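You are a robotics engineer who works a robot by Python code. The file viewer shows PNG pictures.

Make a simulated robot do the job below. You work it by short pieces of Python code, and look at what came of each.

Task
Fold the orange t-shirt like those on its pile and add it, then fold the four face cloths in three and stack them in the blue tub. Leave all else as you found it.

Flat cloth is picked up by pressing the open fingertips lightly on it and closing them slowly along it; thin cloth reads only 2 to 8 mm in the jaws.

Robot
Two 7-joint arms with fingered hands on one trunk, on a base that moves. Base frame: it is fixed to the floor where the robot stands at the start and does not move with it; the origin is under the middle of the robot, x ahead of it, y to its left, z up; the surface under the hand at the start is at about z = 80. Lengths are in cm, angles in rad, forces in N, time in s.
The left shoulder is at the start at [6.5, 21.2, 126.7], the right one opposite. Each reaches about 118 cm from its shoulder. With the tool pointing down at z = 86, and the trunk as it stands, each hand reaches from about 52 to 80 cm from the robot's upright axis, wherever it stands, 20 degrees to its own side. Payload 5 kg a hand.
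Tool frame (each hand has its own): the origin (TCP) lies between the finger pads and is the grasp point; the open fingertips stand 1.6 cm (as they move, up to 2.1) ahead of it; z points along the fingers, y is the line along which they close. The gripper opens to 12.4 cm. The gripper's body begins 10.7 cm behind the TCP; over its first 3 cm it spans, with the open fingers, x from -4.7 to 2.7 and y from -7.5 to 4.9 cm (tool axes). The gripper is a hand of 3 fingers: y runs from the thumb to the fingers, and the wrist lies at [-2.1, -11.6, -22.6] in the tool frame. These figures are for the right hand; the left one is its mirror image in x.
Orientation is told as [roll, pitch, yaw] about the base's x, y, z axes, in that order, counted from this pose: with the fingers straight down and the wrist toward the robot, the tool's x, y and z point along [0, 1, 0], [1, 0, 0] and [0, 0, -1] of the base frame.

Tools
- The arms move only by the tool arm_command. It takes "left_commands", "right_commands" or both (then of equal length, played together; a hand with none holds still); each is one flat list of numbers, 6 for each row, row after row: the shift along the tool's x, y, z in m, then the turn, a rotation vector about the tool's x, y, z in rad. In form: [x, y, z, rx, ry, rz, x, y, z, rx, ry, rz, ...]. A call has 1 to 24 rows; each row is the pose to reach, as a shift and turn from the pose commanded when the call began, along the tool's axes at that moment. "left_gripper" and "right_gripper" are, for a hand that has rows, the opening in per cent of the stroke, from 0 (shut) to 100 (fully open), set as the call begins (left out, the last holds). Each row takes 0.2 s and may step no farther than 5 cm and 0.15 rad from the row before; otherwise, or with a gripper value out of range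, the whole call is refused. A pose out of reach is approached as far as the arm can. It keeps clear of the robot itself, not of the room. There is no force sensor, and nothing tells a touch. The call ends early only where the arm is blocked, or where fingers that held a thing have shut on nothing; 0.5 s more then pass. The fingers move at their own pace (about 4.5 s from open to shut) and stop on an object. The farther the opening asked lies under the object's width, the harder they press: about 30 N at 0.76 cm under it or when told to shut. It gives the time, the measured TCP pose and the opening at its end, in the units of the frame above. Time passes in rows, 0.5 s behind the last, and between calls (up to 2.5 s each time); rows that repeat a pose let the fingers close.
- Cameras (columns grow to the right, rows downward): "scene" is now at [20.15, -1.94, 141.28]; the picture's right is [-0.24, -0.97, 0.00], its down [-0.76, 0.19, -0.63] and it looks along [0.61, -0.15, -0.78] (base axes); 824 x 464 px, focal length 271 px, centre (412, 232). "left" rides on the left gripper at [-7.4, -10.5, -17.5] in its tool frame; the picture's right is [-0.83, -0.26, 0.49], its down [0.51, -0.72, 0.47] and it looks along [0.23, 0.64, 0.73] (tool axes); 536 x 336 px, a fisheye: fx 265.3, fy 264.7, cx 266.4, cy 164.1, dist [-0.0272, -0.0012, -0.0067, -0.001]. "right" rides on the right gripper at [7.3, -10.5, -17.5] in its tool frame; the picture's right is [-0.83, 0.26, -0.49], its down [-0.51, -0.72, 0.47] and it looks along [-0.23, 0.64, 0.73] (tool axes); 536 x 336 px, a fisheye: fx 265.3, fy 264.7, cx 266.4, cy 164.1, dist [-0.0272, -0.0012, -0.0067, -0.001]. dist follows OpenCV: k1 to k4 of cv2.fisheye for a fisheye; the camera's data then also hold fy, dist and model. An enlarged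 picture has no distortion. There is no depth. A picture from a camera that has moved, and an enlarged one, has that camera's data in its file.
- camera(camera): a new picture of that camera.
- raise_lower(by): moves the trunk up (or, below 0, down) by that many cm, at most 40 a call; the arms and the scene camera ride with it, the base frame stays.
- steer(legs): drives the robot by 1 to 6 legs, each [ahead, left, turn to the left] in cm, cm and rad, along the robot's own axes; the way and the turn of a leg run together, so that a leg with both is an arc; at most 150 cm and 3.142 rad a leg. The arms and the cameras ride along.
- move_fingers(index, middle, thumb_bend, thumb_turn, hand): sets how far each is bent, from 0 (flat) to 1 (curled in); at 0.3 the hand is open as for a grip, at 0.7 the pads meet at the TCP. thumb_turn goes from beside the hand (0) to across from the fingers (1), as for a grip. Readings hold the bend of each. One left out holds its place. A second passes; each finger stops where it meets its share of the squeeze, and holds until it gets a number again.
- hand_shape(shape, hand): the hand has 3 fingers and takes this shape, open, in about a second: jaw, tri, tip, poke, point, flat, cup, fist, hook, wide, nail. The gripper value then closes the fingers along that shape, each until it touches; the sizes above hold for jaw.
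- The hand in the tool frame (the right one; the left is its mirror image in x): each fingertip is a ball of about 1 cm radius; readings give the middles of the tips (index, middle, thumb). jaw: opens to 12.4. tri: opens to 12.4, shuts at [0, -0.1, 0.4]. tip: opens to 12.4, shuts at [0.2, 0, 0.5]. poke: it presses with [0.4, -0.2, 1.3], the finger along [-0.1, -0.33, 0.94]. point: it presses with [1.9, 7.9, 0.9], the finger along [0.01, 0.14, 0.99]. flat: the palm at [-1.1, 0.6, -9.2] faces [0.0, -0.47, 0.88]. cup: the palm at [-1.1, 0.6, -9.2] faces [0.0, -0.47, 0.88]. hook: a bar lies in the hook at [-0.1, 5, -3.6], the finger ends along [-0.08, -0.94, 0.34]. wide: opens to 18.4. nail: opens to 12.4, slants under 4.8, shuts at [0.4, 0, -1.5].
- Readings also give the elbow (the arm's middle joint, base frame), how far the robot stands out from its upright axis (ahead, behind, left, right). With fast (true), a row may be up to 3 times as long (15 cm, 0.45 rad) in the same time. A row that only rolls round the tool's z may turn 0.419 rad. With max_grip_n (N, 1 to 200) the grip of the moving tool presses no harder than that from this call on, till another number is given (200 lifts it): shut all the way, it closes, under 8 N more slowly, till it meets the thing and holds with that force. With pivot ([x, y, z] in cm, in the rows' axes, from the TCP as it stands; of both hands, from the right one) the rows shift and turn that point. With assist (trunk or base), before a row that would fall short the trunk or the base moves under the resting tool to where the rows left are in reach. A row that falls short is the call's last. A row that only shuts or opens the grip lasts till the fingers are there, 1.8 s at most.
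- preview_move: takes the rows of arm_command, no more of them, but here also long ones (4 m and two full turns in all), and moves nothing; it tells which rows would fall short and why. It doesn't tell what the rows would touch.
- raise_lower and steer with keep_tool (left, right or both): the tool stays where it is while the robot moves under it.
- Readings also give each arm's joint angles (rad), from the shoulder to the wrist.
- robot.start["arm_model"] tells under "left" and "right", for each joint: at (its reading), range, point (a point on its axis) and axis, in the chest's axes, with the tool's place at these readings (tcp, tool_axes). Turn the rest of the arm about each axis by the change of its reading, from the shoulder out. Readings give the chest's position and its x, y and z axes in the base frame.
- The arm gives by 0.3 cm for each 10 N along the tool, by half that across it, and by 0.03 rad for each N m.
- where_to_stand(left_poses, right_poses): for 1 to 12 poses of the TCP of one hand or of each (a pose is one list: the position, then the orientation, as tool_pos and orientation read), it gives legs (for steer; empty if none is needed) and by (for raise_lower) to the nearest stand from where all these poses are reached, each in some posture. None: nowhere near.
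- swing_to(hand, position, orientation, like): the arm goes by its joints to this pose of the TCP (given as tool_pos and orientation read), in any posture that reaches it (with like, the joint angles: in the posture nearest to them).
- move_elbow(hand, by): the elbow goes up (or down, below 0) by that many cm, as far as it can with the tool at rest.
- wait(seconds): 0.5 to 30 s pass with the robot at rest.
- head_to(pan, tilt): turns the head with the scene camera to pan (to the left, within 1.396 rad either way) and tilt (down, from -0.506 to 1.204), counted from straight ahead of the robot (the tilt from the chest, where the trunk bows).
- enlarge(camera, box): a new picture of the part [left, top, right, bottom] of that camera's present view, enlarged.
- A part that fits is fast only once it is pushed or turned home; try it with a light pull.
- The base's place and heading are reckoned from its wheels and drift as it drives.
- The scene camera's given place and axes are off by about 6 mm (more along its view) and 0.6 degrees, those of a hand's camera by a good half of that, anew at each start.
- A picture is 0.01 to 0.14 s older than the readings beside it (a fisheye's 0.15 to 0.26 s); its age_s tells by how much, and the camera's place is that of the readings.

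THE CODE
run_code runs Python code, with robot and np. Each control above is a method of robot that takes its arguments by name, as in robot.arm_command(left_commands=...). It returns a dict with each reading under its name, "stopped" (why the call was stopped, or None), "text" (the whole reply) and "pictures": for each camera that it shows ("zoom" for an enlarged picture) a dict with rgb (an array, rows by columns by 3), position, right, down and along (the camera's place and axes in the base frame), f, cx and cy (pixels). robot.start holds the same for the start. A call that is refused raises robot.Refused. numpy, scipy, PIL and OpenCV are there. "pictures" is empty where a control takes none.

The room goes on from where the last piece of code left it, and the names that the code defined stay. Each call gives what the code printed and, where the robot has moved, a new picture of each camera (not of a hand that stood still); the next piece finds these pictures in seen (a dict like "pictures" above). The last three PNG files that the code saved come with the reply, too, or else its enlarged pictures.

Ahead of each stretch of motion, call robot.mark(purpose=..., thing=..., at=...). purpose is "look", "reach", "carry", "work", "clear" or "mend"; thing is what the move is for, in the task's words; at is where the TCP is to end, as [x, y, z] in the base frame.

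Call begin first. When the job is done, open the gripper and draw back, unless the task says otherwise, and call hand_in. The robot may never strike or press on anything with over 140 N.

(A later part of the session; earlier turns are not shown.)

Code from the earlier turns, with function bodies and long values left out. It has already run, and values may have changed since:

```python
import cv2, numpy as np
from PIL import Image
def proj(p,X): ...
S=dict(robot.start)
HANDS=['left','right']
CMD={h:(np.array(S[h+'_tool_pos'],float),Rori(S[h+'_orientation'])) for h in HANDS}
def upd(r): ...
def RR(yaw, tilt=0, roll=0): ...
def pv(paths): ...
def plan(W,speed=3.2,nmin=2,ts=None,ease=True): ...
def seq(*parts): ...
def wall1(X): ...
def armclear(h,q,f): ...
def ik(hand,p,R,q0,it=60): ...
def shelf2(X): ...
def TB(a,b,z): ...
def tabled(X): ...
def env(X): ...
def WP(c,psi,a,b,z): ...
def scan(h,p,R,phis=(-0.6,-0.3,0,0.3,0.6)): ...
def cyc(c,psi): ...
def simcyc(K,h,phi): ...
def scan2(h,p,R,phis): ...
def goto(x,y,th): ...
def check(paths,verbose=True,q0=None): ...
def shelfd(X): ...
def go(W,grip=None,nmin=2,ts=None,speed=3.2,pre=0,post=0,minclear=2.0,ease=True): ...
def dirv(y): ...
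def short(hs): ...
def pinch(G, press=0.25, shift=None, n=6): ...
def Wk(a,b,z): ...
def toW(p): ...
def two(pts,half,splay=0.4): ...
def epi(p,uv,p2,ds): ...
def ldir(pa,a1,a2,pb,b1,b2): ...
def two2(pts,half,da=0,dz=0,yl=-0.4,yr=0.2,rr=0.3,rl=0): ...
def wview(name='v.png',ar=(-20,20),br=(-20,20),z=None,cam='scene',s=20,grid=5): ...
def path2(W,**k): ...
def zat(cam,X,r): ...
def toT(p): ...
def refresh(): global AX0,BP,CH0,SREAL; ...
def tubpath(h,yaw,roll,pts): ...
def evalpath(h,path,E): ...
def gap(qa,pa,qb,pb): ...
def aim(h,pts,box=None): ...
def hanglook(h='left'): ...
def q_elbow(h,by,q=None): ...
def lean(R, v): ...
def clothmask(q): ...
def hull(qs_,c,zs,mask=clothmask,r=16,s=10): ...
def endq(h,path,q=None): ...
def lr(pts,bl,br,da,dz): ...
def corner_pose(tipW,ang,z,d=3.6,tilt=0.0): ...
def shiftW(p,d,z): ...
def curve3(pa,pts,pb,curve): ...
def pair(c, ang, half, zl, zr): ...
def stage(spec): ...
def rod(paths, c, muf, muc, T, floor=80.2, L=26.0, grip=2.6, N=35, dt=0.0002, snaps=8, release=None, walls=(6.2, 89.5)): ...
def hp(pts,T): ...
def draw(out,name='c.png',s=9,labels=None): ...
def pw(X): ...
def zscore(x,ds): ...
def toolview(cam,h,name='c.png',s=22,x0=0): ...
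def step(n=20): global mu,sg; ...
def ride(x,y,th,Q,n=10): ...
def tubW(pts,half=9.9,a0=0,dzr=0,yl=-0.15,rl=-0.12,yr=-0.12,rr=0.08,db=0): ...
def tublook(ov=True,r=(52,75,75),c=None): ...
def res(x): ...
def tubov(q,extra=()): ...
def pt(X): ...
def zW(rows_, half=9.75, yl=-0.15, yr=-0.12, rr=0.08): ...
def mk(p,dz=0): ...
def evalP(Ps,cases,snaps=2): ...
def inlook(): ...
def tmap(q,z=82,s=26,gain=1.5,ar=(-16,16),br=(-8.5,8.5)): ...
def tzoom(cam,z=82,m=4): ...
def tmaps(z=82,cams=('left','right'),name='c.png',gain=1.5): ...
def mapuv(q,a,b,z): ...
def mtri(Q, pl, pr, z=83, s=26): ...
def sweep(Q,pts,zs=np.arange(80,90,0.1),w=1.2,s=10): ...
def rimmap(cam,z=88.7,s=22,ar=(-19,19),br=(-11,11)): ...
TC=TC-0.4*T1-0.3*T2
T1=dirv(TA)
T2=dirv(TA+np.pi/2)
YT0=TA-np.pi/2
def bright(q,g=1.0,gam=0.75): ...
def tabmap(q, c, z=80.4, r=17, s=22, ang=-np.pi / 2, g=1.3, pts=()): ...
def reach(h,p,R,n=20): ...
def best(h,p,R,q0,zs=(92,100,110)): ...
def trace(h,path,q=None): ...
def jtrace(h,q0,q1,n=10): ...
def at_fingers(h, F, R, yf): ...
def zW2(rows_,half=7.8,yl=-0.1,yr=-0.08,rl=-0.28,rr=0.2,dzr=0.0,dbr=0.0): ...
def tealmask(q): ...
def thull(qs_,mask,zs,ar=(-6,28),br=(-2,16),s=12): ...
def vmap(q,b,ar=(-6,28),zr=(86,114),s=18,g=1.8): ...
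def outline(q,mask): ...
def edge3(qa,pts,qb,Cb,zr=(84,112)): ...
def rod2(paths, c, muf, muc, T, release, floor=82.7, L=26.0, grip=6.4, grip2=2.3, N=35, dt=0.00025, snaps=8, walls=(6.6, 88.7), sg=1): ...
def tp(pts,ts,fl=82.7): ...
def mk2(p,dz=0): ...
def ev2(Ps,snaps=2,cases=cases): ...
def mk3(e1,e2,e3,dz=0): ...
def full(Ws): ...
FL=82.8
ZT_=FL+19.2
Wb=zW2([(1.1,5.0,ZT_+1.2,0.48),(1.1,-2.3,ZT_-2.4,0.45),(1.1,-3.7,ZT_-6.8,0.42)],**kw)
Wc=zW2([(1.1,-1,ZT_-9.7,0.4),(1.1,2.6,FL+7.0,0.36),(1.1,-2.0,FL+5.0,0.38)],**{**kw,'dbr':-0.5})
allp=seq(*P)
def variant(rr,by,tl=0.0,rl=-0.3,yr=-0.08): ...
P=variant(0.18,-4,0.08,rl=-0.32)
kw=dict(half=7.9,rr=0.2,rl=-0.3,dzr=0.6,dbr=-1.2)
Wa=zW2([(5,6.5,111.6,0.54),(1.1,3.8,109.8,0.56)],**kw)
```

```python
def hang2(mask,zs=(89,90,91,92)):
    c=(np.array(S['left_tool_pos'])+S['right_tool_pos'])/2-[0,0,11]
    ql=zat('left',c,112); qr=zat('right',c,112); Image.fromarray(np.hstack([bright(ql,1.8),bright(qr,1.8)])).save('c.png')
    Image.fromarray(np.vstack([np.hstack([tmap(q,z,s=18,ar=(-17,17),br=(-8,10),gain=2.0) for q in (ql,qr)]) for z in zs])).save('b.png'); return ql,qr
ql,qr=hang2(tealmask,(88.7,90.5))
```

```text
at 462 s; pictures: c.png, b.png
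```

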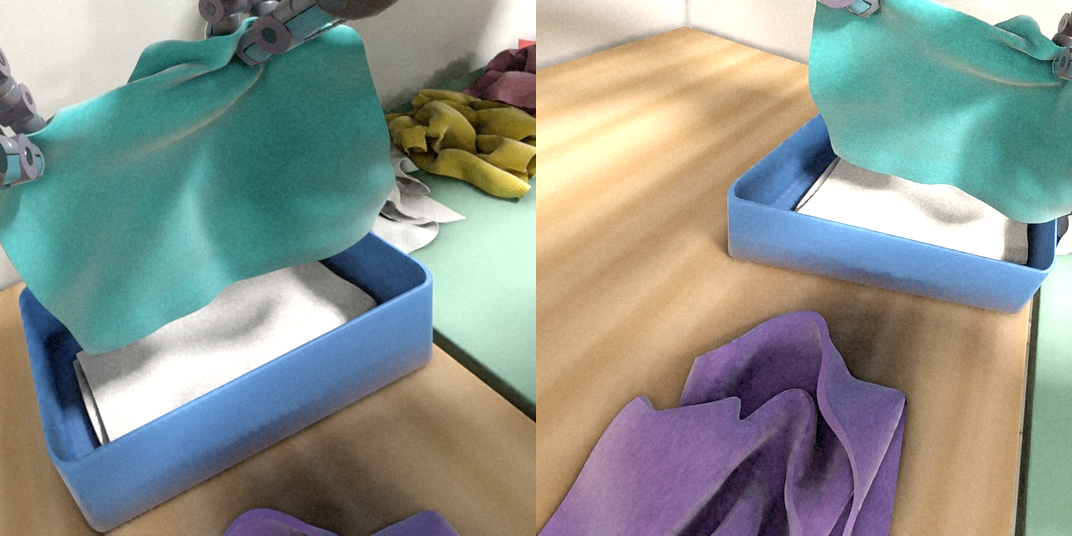

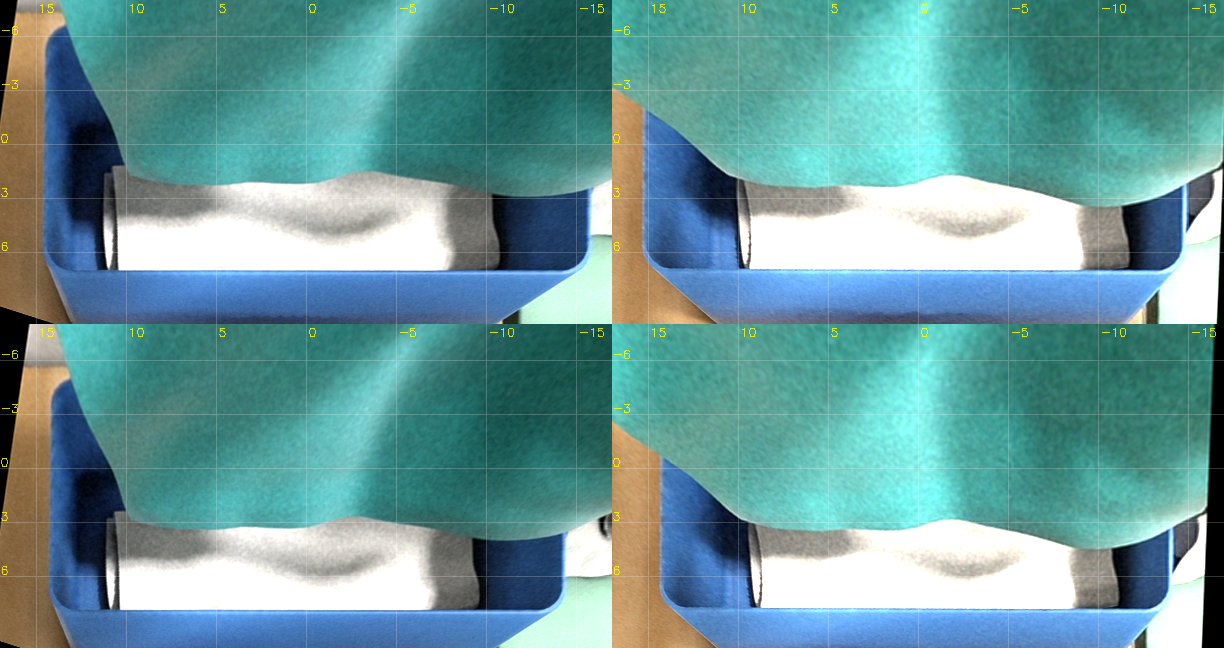

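```python
qs=zat('scene',TB(2,3,93),38); Image.fromarray(bright(qs,1.3)).save('a.png')
A=[zat('left',TB(-12,3,93),32),zat('right',TB(10,3,93),40)]
Image.fromarray(np.hstack([bright(q,1.8) for q in A])).save('c.png')
Cr=outline(qr,tealmask); Cl=outline(ql,tealmask); Cs=outline(qs,tealmask)
o=thull([ql,qr,qs],tealmask,[89,90,91,92,94,97],ar=(-17,17),br=(-6,9)); Image.fromarray(np.vstack([np.hstack(o[i:i+3]) for i in (0,3)])).save('b.png')
```

```text
at 464 s; pictures: a.png, c.png, b.png
```

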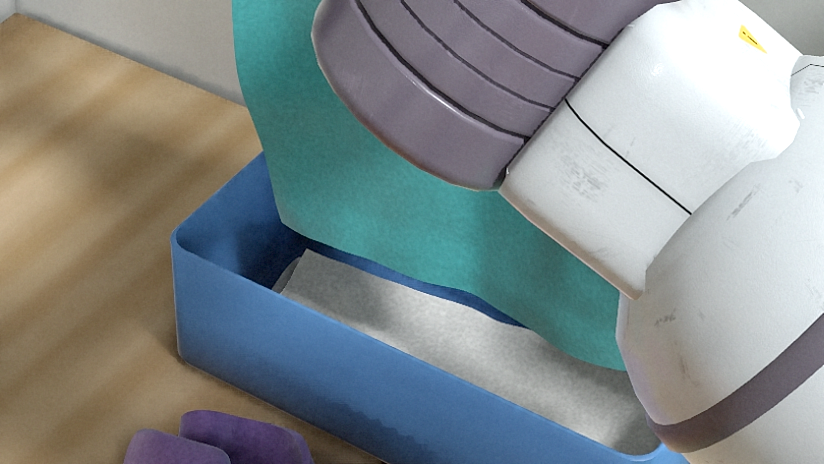

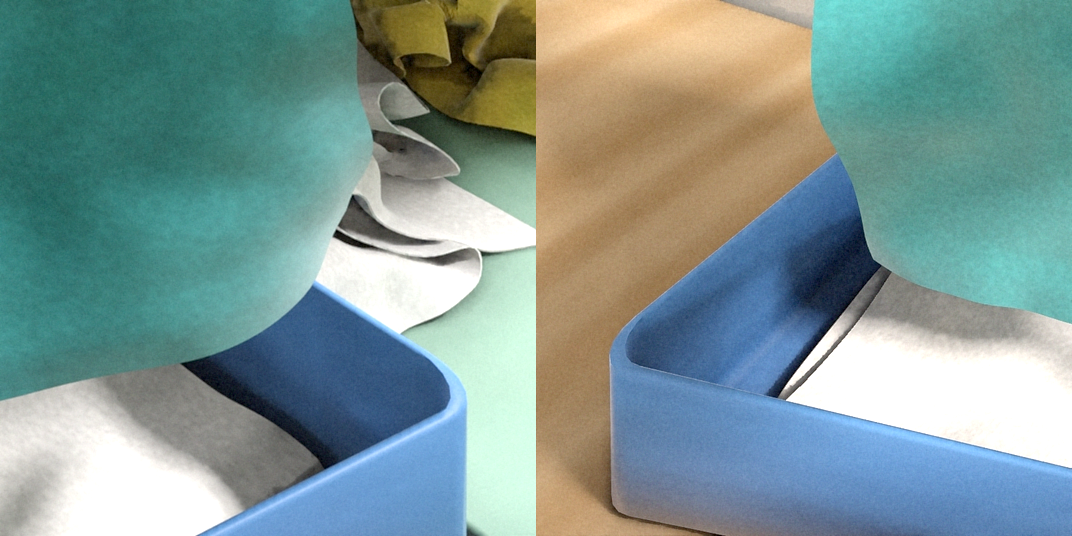

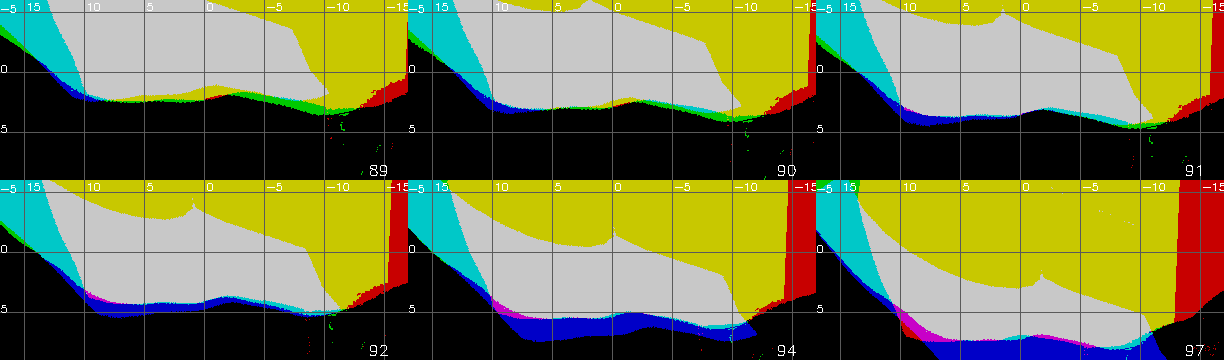

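```python
FL=82.9; ZT_=FL+19.6; A0=1.7
robot.mark(purpose='work',thing='teal face cloth',at=list(TB(A0+7.9,-2,FL+3.4)))
kw=dict(half=7.9,rr=0.2,rl=-0.3,dzr=-0.2,dbr=-1.7)
go(zW2([(A0,4.6,107,0.57),(A0,5.6,ZT_+1.6,0.57)],**kw),speed=1.6)
r=robot.move_elbow(hand='right',by=-(S['right_elbow'][2]-97.3)); upd(r); short(HANDS)
ql,qr=hang2(tealmask,(83.5,85))
```

```text
left err 0.001 shL 18.1 shR 29.1 tab 15.2 wall 18.9 q [ 1.06  0.23 -0.56  1.38  1.29 -0.88 -0.43] elbow [ 65.95   2.81 102.24]
right err 0.001 shL 63.4 shR 6.5 tab 12.4 wall 17.5 q [ 0.89  0.57 -0.77  2.01 -0.38 -1.73  1.38] elbow [ -2.47 -29.85 100.93]
arm gap 4.7
left [ 56.21 -57.41 104.04] lag -0.06 open 0.0 tips y [0.6, 0.36, -1.18] z [104.04 103.49 103.03] elbow [65.78, 2.89, 102.19]
right [ 40.28 -56.59 103.92] lag 0.02 open 0.0 tips y [0.81, 0.19, -1.13] z [104.05 103.28 103.14] elbow [-0.27, -26.1, 97.1]
at 467 s; pictures: scene, right, left, c.png, b.png
```

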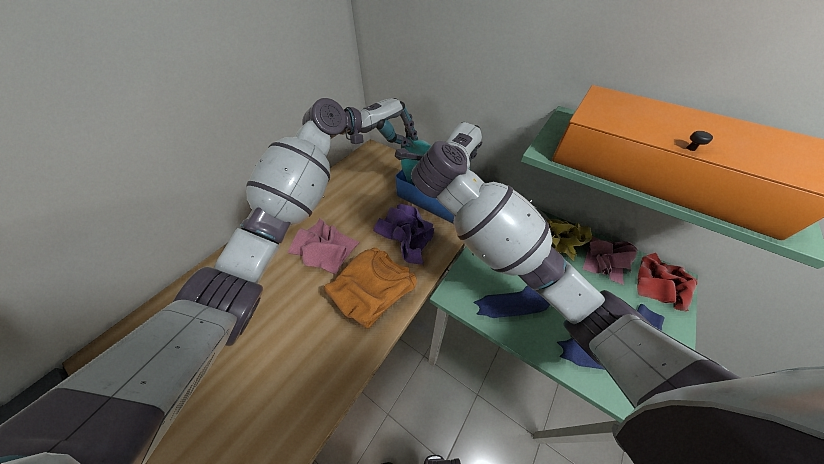

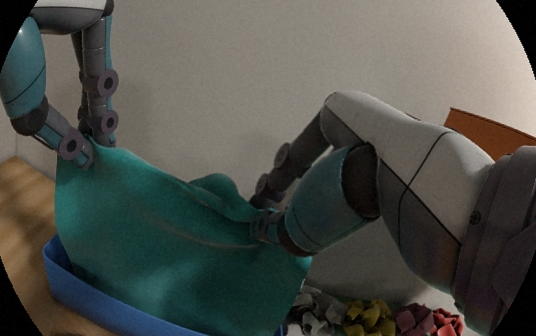

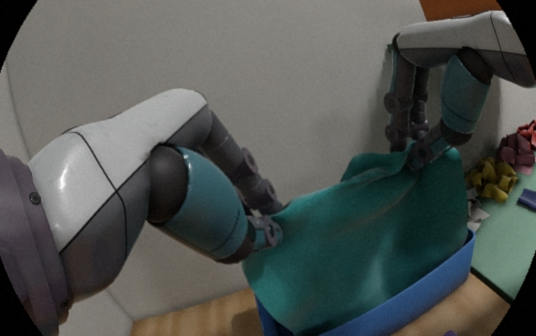

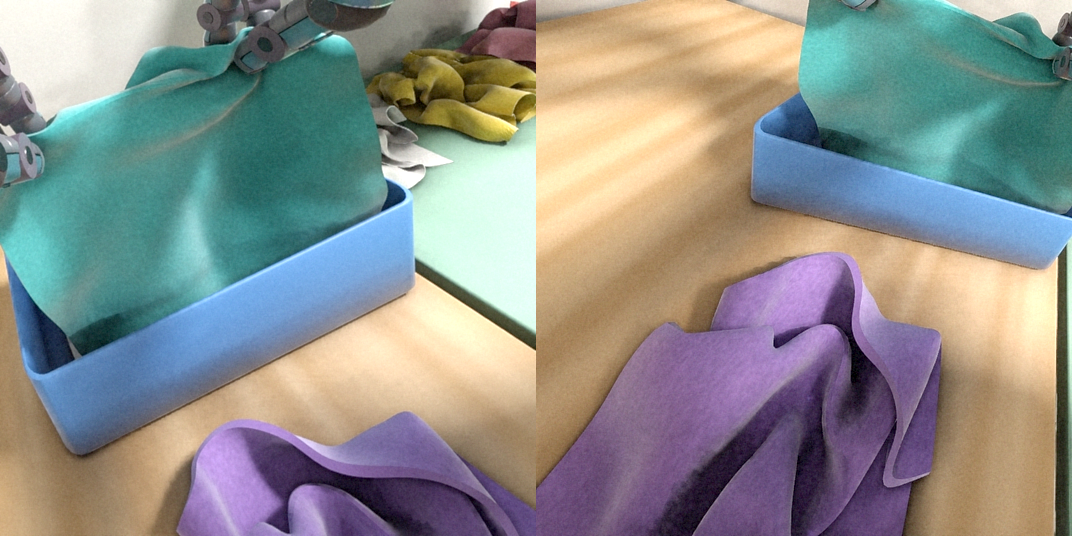

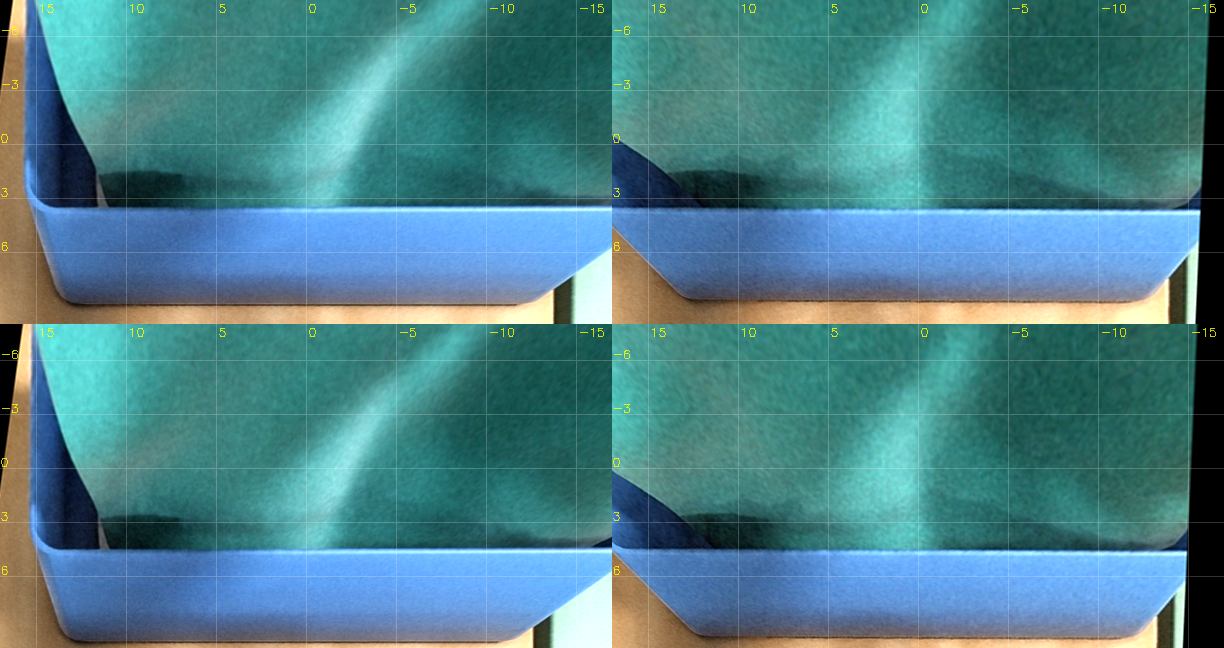

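```python
W=zW2([(A0,5.5,ZT_+0.8,0.57)],**kw); W2=zW2([(A0,-2.0,ZT_-2.7,0.57),(A0-0.2,-3.3,ZT_-6.9,0.54)],**{**kw,'dbr':-0.9})
W={h:W[h]+W2[h] for h in W}
go(W,speed=1.4,ts=[0.6,4.6,6.4]); short(HANDS)
Q=tmaps(83.5,name='b.png',gain=2.0)
ql=zat('left',TB(0,0,87),112); qr=zat('right',TB(0,0,87),112); Image.fromarray(np.hstack([bright(ql,1.8),bright(qr,1.8)])).save('c.png')
```

```text
left err 0.001 shL 18.2 shR 30.1 tab 15.0 wall 11.6 q [ 1.15  0.05 -0.57  0.94  1.38 -0.81 -0.73] elbow [ 60.24  -4.87 105.13]
right err 0.001 shL 63.4 shR 5.1 tab 8.4 wall 10.7 q [ 0.77  0.5  -0.6   1.78 -0.43 -1.44  1.36] elbow [ -2.14 -25.84  97.14]
arm gap 4.6
left [ 54.55 -66.2   95.65] lag 0.05 open 0.0 tips y [0.6, 0.36, -1.18] z [95.63 95.08 94.65] elbow [60.09, -4.79, 104.9]
right [ 38.79 -64.55  95.46] lag 0.06 open 0.0 tips y [0.81, 0.19, -1.13] z [95.57 94.8  94.71] elbow [-2.2, -25.9, 97.11]
at 470 s; pictures: scene, right, left, b.png, c.png
```

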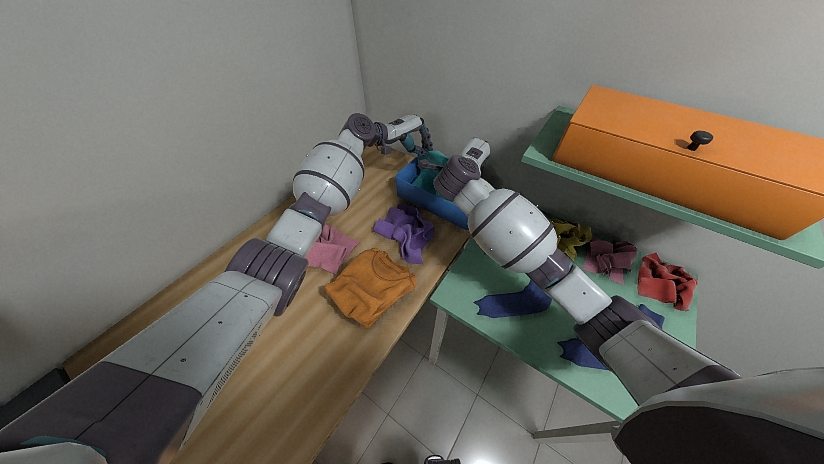

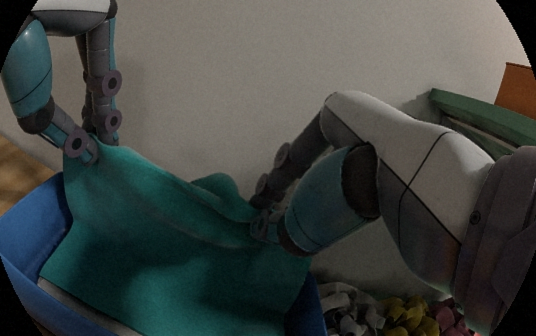

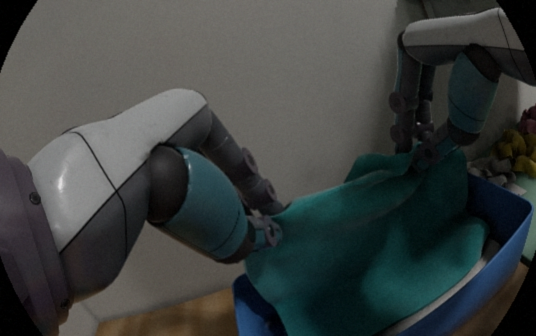

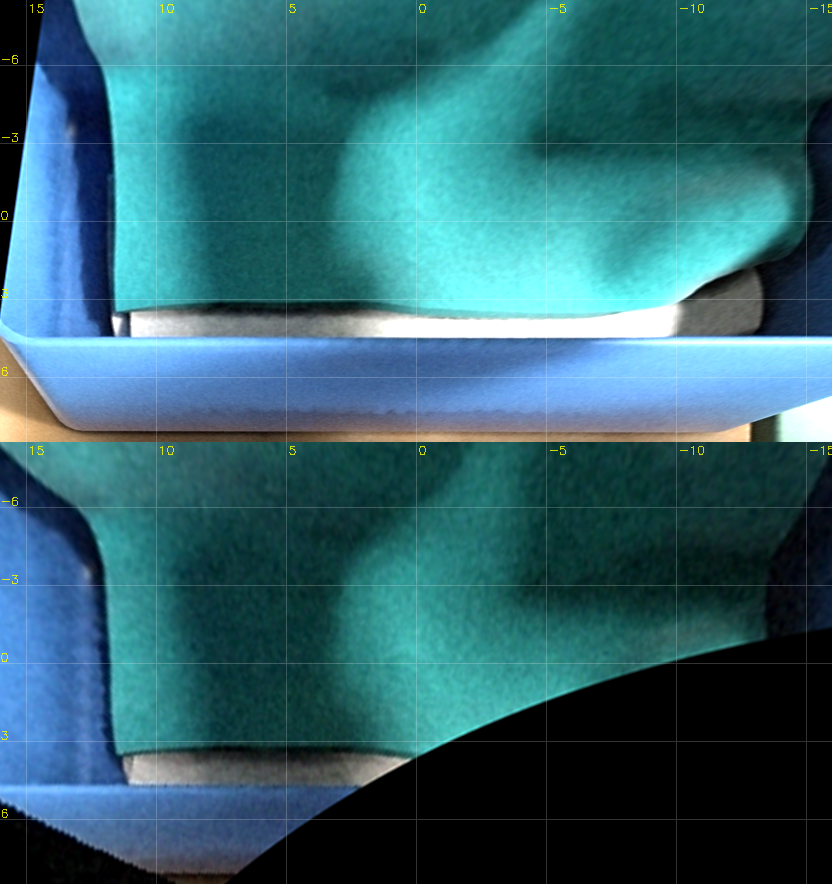

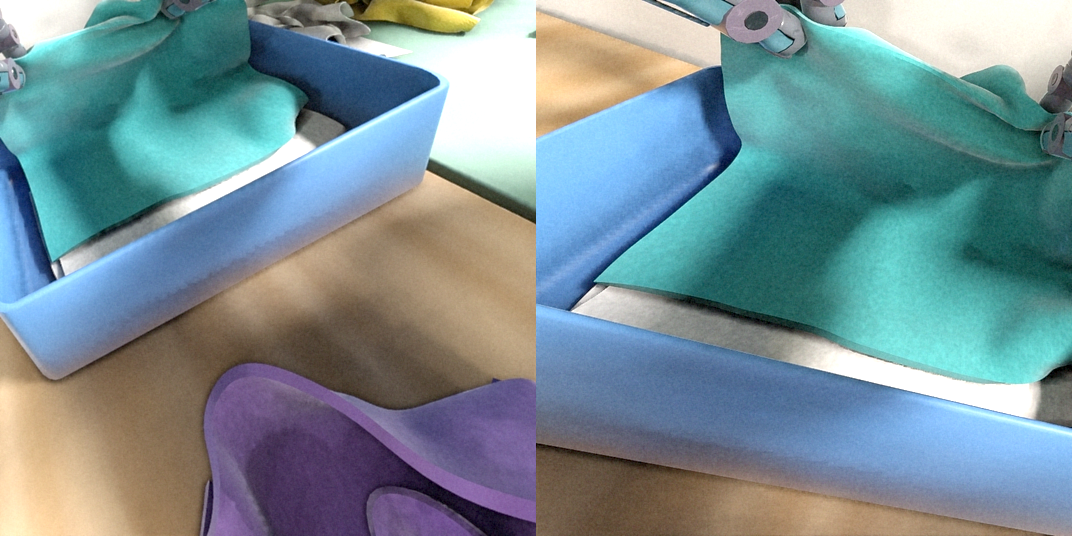

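```python
kw=dict(half=7.9,rr=0.2,rl=-0.3,dzr=0.0,dbr=-0.8)
W=zW2([(1.3,-0.6,ZT_-9.4,0.47),(1.1,2.7,FL+7.3,0.38),(1.0,-1.0,FL+5.2,0.4)],**kw)
go(W,speed=1.2); short(HANDS)
Q=tmaps(85,name='b.png',gain=2.0)
ql=zat('left',TB(0,0,86),112); qr=zat('right',TB(0,0,86),112); Image.fromarray(np.hstack([bright(ql,1.8),bright(qr,1.8)])).save('c.png')
```

```text
left err 0.001 shL 22.2 shR 31.1 tab 14.0 wall 12.0 q [ 1.13  0.05 -0.62  0.89  1.31 -0.83 -0.68] elbow [ 59.92  -4.24 104.13]
right err 0.001 shL 67.9 shR 5.8 tab 6.3 wall 11.1 q [ 0.71  0.48 -0.58  1.74 -0.35 -1.42  1.4 ] elbow [ -2.58 -23.51  95.35]
arm gap 4.6
left [ 54.44 -63.74  88.17] lag 0.07 open 0.0 tips y [0.6, 0.36, -1.39] z [88.04 87.49 87.24] elbow [59.79, -4.21, 104.1]
right [ 38.69 -62.05  88.16] lag 0.06 open 0.0 tips y [0.81, 0.19, -1.07] z [88.14 87.43 87.39] elbow [-2.58, -23.5, 95.4]
at 473 s; pictures: scene, right, left, b.png, c.png
```

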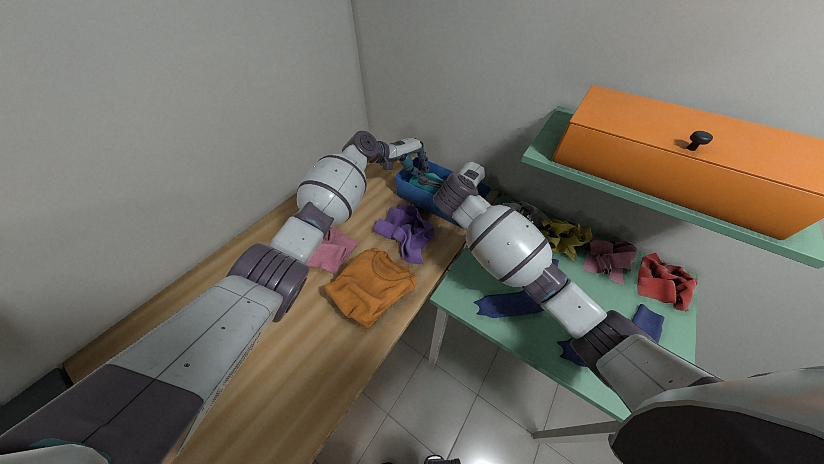

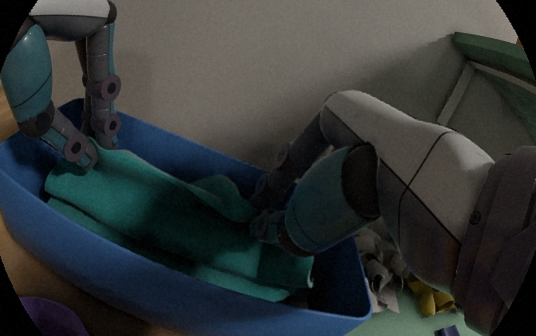

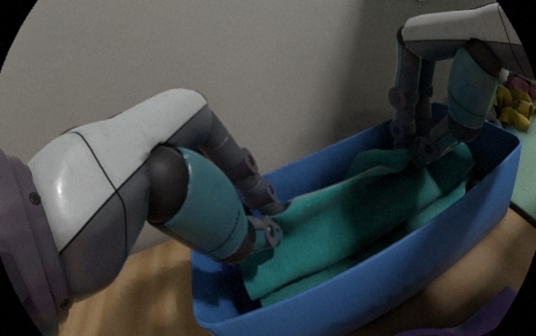

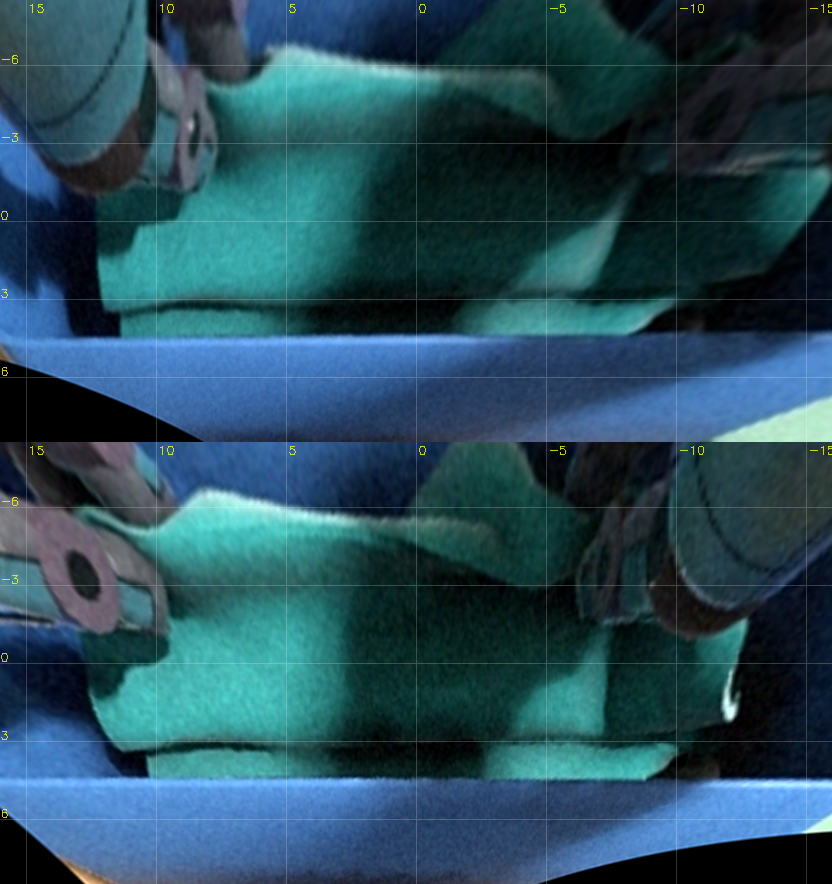

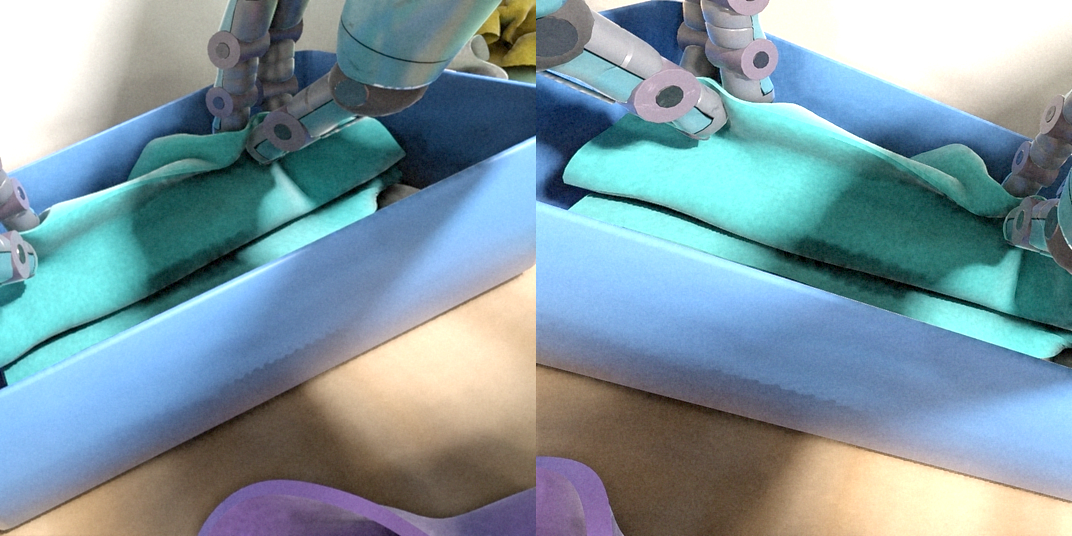

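```python
go(zW2([(1.0,-0.5,FL+3.9,0.42)],**kw),nmin=3)
robot.mark(purpose='clear',thing='teal face cloth',at=list(TB(11,0,96)))
W=zW2([(1.0,-0.7,FL+4.2,0.42),(1.0,-1.4,FL+6.5,0.42),(1.0,-0.5,FL+12,0.4)],**kw)
for h,s_ in(('left',2.0),('right',-0.5)): W[h][-1]=(W[h][-1][0]+np.r_[s_*T1,0],W[h][-1][1])
go(W,grip={'left':24,'right':24},pre=4,nmin=7,ts=[1,3,6]); short(HANDS)
Q=tmaps(85,name='b.png',gain=2.0)
ql=zat('left',TB(0,0,86),100); qr=zat('right',TB(0,0,86),100); Image.fromarray(np.hstack([bright(ql,1.8),bright(qr,1.8)])).save('c.png')
```

```text
left err 0.000 shL 25.5 shR 32.8 tab 12.6 wall 13.8 q [ 1.1   0.05 -0.59  0.89  1.33 -0.82 -0.73] elbow [ 59.49  -3.61 103.26]
right err 0.000 shL 70.7 shR 8.8 tab 6.5 wall 13.0 q [ 0.69  0.48 -0.6   1.73 -0.39 -1.4   1.42] elbow [ -2.73 -22.86  94.98]
arm gap 4.6
left err 0.001 shL 23.7 shR 32.0 tab 12.6 wall 13.3 q [ 1.17  0.09 -0.61  0.98  1.28 -0.9  -0.56] elbow [ 62.28  -4.15 105.9 ]
right err 0.001 shL 70.6 shR 5.5 tab 6.4 wall 12.5 q [ 0.75  0.49 -0.55  1.85 -0.3  -1.52  1.31] elbow [ -2.43 -25.15  96.63]
arm gap 4.6
left [ 56.55 -63.64  94.91] lag 0.01 open 3.1 tips y [2.48, 2.49, -2.62] z [95.71 94.98 93.69] elbow [62.71, -4.11, 106.11]
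right [ 38.18 -61.54  94.95] lag 0.05 open 3.04 tips y [2.51, 2.47, -2.65] z [95.63 95.18 93.62] elbow [-2.63, -25.2, 96.6]
at 477 s; pictures: scene, right, left, b.png, c.png
```

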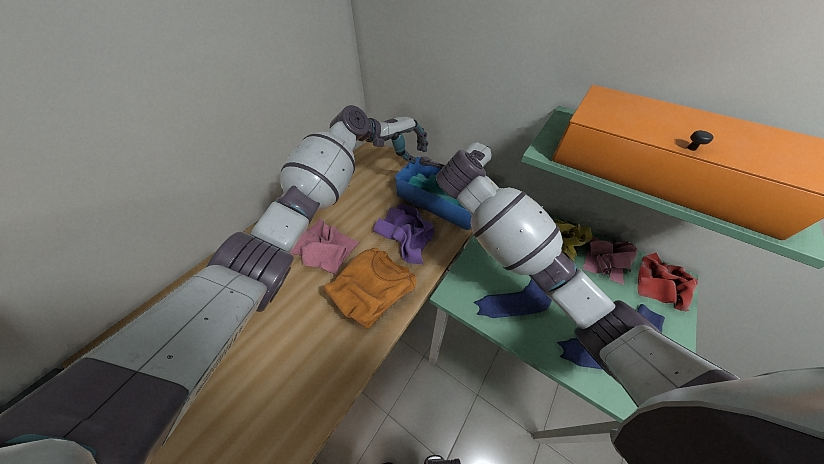

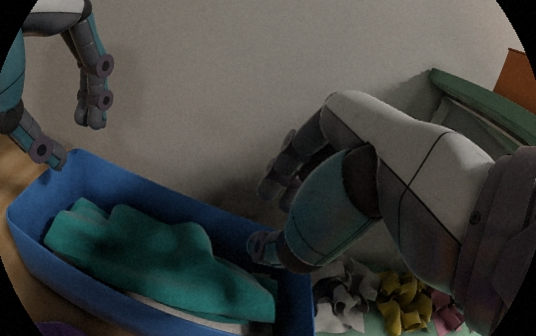

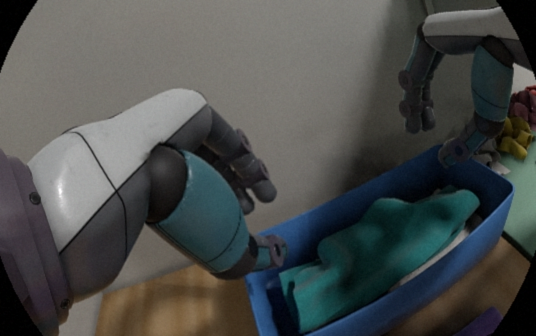

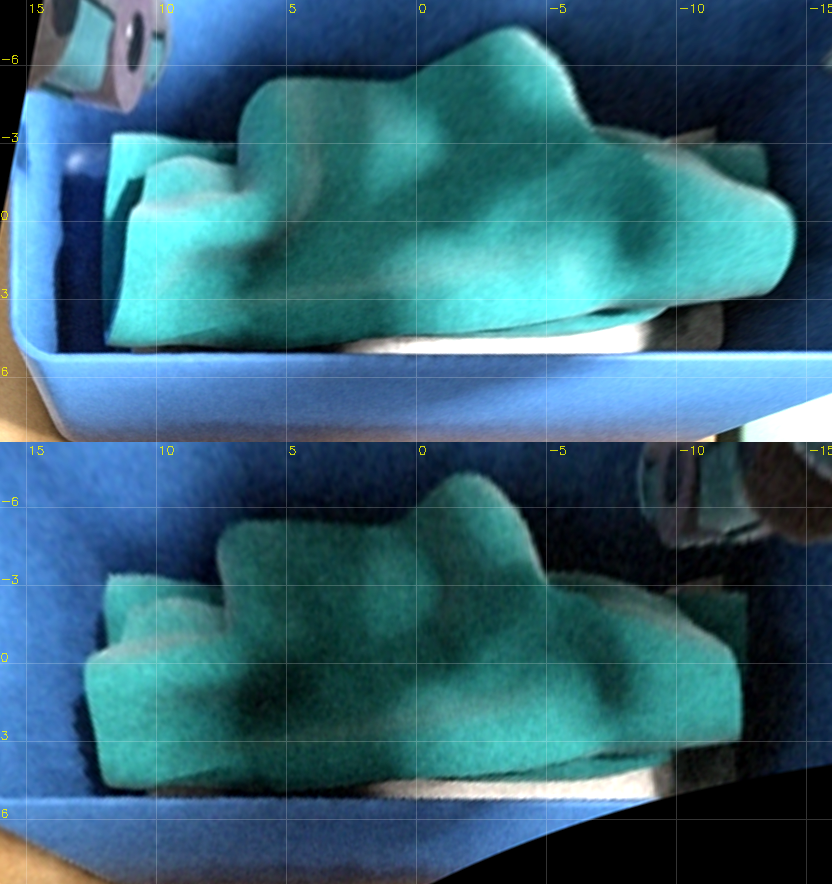

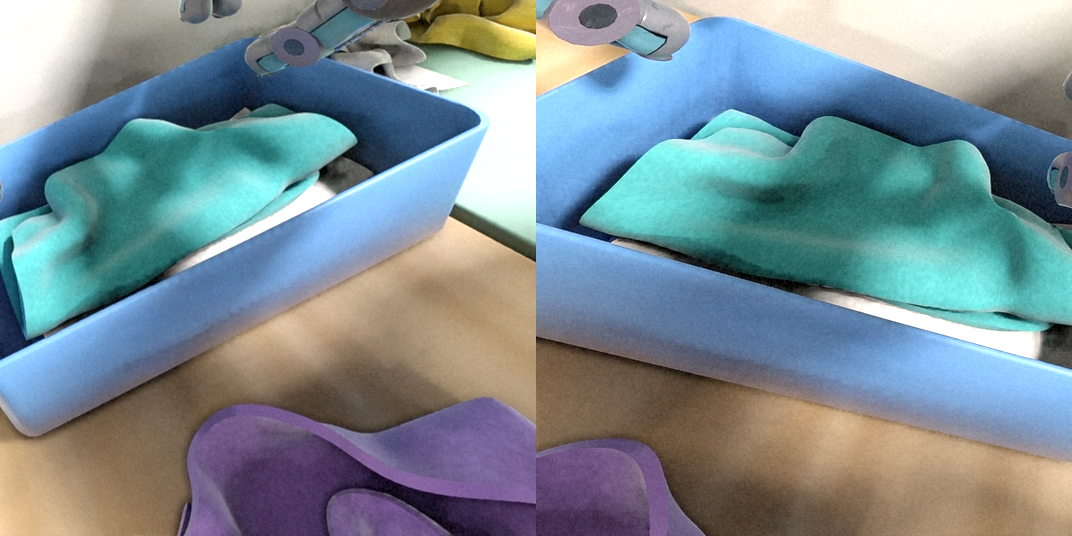

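```python
def hmap(Qp,zs,frame='tub',ar=(-16,16),br=(-8.5,8.5),s=12,win=13,c=None):
    if frame=='tub':
        A,B=np.meshgrid(np.arange(ar[1],ar[0],-1/s),np.arange(br[0],br[1],1/s)); XY=TC+A[...,None]*T1+B[...,None]*T2
    else:
        A,B=np.meshgrid(np.arange(ar[1],ar[0],-1/s),np.arange(br[0],br[1],1/s)); XY=np.stack([A,B],-1)
    g=[np.log(np.ascontiguousarray(q['rgb']).astype(np.float32).mean(-1)+8) for q in Qp]; sc=[]; cols=[]
    bl=lambda x:cv2.GaussianBlur(x,(0,0),win/3.)
    for z in zs:
        X=np.concatenate([XY,np.full(A.shape+(1,),z)],-1); v=[]
        for q,im in zip(Qp,g):
            uv=proj(q,X).astype(np.float32); p=cv2.remap(cv2.GaussianBlur(im,(0,0),0.9),uv[...,0]-.5,uv[...,1]-.5,cv2.INTER_LINEAR); p=p-cv2.GaussianBlur(p,(0,0),s*0.45); p=p/np.sqrt(cv2.GaussianBlur(p*p,(0,0),s*0.3)+2e-5); v.append(p)
        cols.append(cv2.remap(bright(Qp[1],1.8),uv[...,0]-.5,uv[...,1]-.5,cv2.INTER_LINEAR))
        sc.append(bl(v[0]*v[1])/np.sqrt(bl(v[0]**2)*bl(v[1]**2)+1e-6))
    sc=np.array(sc); from scipy.ndimage import gaussian_filter1d; sc=gaussian_filter1d(sc,1,axis=0); k=sc.argmax(0); Hm=np.array(zs)[k]; conf=sc.max(0)
    col=np.take_along_axis(np.array(cols),k[None,...,None],0)[0]
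    im=cv2.applyColorMap(((Hm-zs[0])/(zs[-1]-zs[0])*255).astype(np.uint8),cv2.COLORMAP_TURBO)[...,::-1].copy(); im[conf<0.3]//=4; f=26/s
    im=cv2.resize(im,None,fx=f,fy=f,interpolation=cv2.INTER_NEAREST); col=cv2.resize(col,None,fx=f,fy=f)
    for a in np.arange(ar[0]+2,ar[1],2):
        for b in np.arange(br[0]+1.5,br[1],2):
            i,j=int((b-br[0])*s),int((ar[1]-a)*s)
            if conf[i,j]>0.3: cv2.putText(im,'%.1f'%(Hm[i,j]-80),(int(j*f)-10,int(i*f)+4),0,0.36,(0,0,0),1,16)
        cv2.putText(col,'%d'%a,(int((ar[1]-a)*26)-6,12),0,0.4,(255,255,0),1)
    for b in np.arange(br[0]+1.5,br[1],2): cv2.putText(col,'%d'%round(b),(0,int((b-br[0])*26)+4),0,0.4,(255,255,0),1)
    return np.vstack([col,im]),Hm,conf
im,Hm,cf=hmap(Q,np.arange(81,90,0.1)); Image.fromarray(im).save('a.png')
A=[zat('left',TB(9,-2,86),36),zat('right',TB(9,-2,86),32),zat('left',TB(-9,-2,86),28),zat('right',TB(-9,-2,86),45)]
Image.fromarray(np.vstack([np.hstack([cv2.resize(bright(q,2.2),(536,536)) for q in A[i:i+2]]) for i in (0,2)])).save('c.png')
```

```text
at 477 s; pictures: a.png, c.png
```

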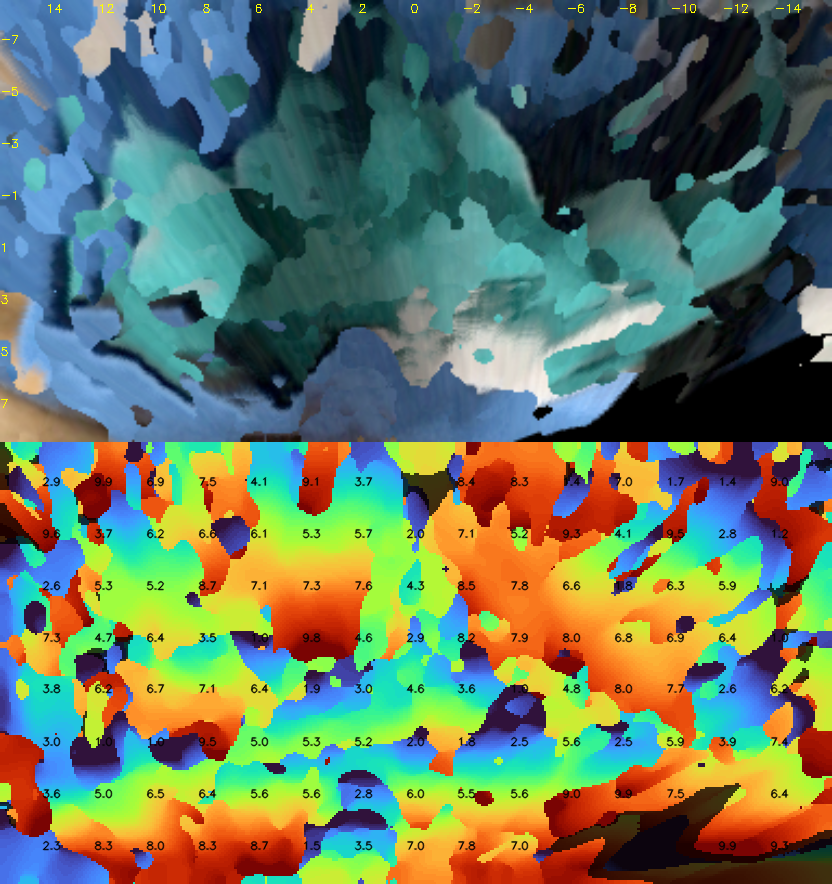

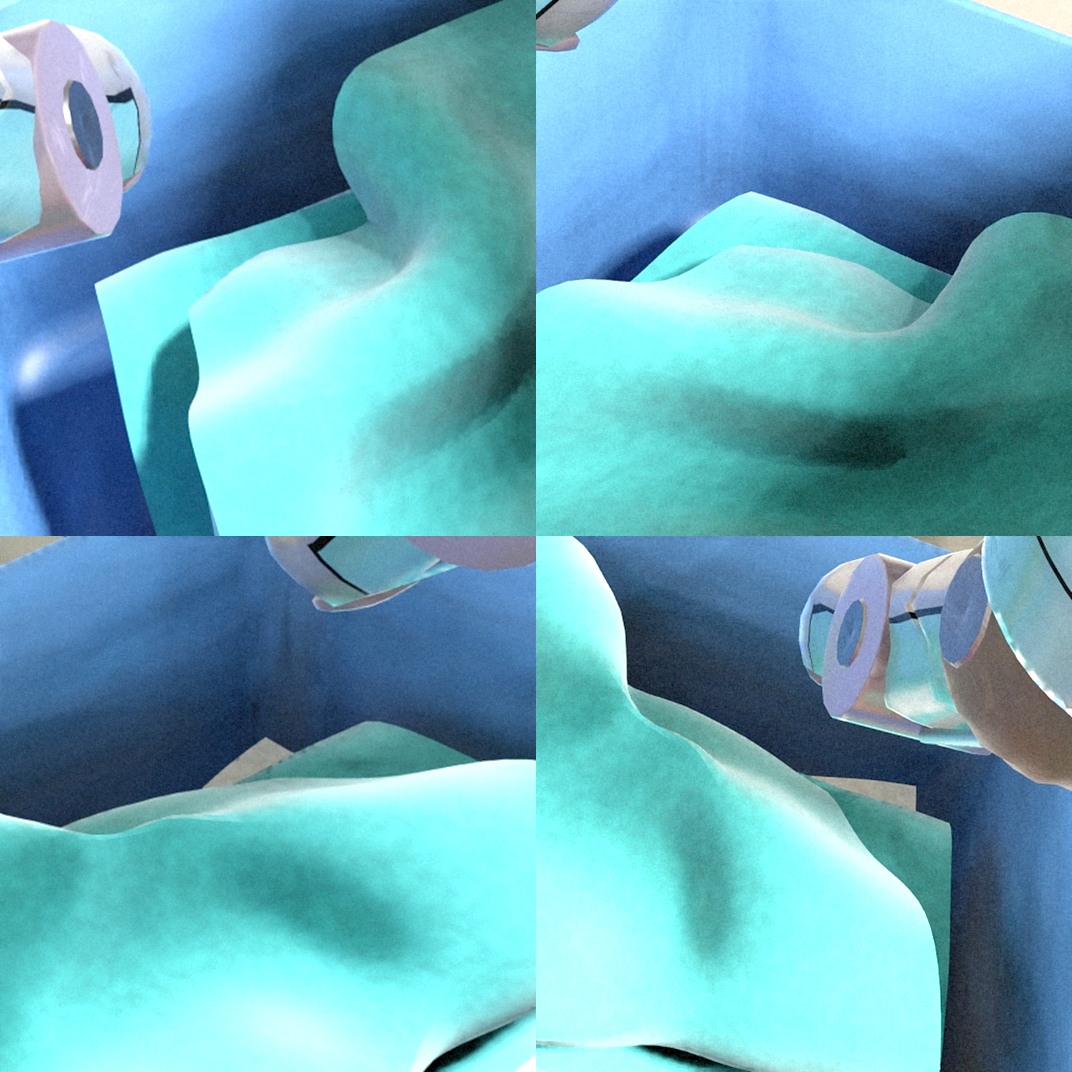

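```python
def both_(L,R_):
    return {'left':[(TB(a,b,z),RR(YT0+y,t,r)) for a,b,z,y,t,r in L],'right':[(TB(a,b,z),RR(YT0+y,t,r)) for a,b,z,y,t,r in R_]}
W=both_([(9.0,0.5,89.5,-0.2,0.15,-0.14),(9.0,0.3,85.3,-0.2,0.12,-0.12),(10.4,-2.3,85.1,-0.15,0.28,-0.04)],
        [(-7.7,0.4,89.5,0.0,0.17,0.1),(-7.7,0.2,85.4,0.0,0.12,0.08),(-10.3,-2.5,85.2,-0.05,0.28,0.0)])
pp=plan(W,speed=1.3,ts=[5,8.5,12.5]); check(pp); print(pv(pp),len(pp['left']))
```

```text
left err 0.001 shL 23.4 shR 30.6 tab 15.0 wall 11.6 q [ 1.18  0.05 -0.77  0.87  1.06 -0.75 -0.54] elbow [ 60.13  -5.64 105.8 ]
right err 0.001 shL 70.8 shR 4.1 tab 7.4 wall 11.3 q [ 0.74  0.49 -0.58  1.68 -0.24 -1.54  1.26] elbow [ -2.08 -24.86  96.24]
arm gap 1.4
every row is in reach 11
at 477 s; pictures: scene
```

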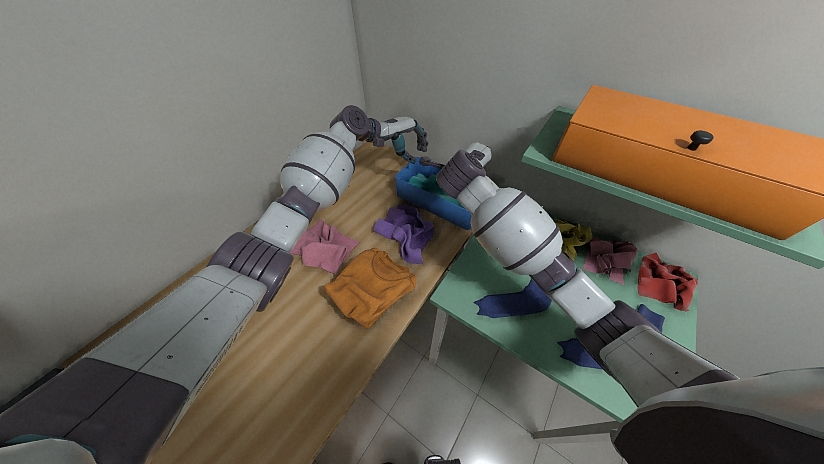

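```python
robot.mark(purpose='work',thing='teal face cloth',at=list(TB(10.4,-2.3,85.1)))
W1={h:w[:2] for h,w in W.items()}; W2={h:w[2:] for h,w in W.items()}
go(W1,grip={'left':4,'right':4},speed=1.4); short(HANDS)
Q=tmaps(84.7,name='b.png',gain=2.0)
ql=zat('left',TB(-6,0,85),55); qr=zat('right',TB(7,0,85),55); Image.fromarray(np.hstack([bright(ql,2),bright(qr,2)])).save('c.png')
```

```text
left err 0.001 shL 23.4 shR 30.5 tab 17.2 wall 12.6 q [ 1.23  0.05 -0.8   0.85  1.1  -0.94 -0.5 ] elbow [ 60.61  -6.85 107.69]
right err 0.001 shL 70.7 shR 4.1 tab 7.4 wall 12.6 q [ 0.74  0.46 -0.52  1.71 -0.06 -1.53  1.2 ] elbow [ -1.18 -24.64  95.94]
arm gap 2.1
left [ 54.78 -62.53  85.38] lag 0.08 open 0.43 tips y [0.99, 1.05, -1.02] z [85.19 84.95 84.95] elbow [60.41, -6.9, 107.7]
right [ 38.17 -60.01  85.52] lag 0.12 open 0.23 tips y [0.7, 1.09, -0.98] z [85.27 85.16 85.13] elbow [-1.21, -24.52, 95.91]
at 479 s; pictures: scene, right, left, b.png, c.png
```

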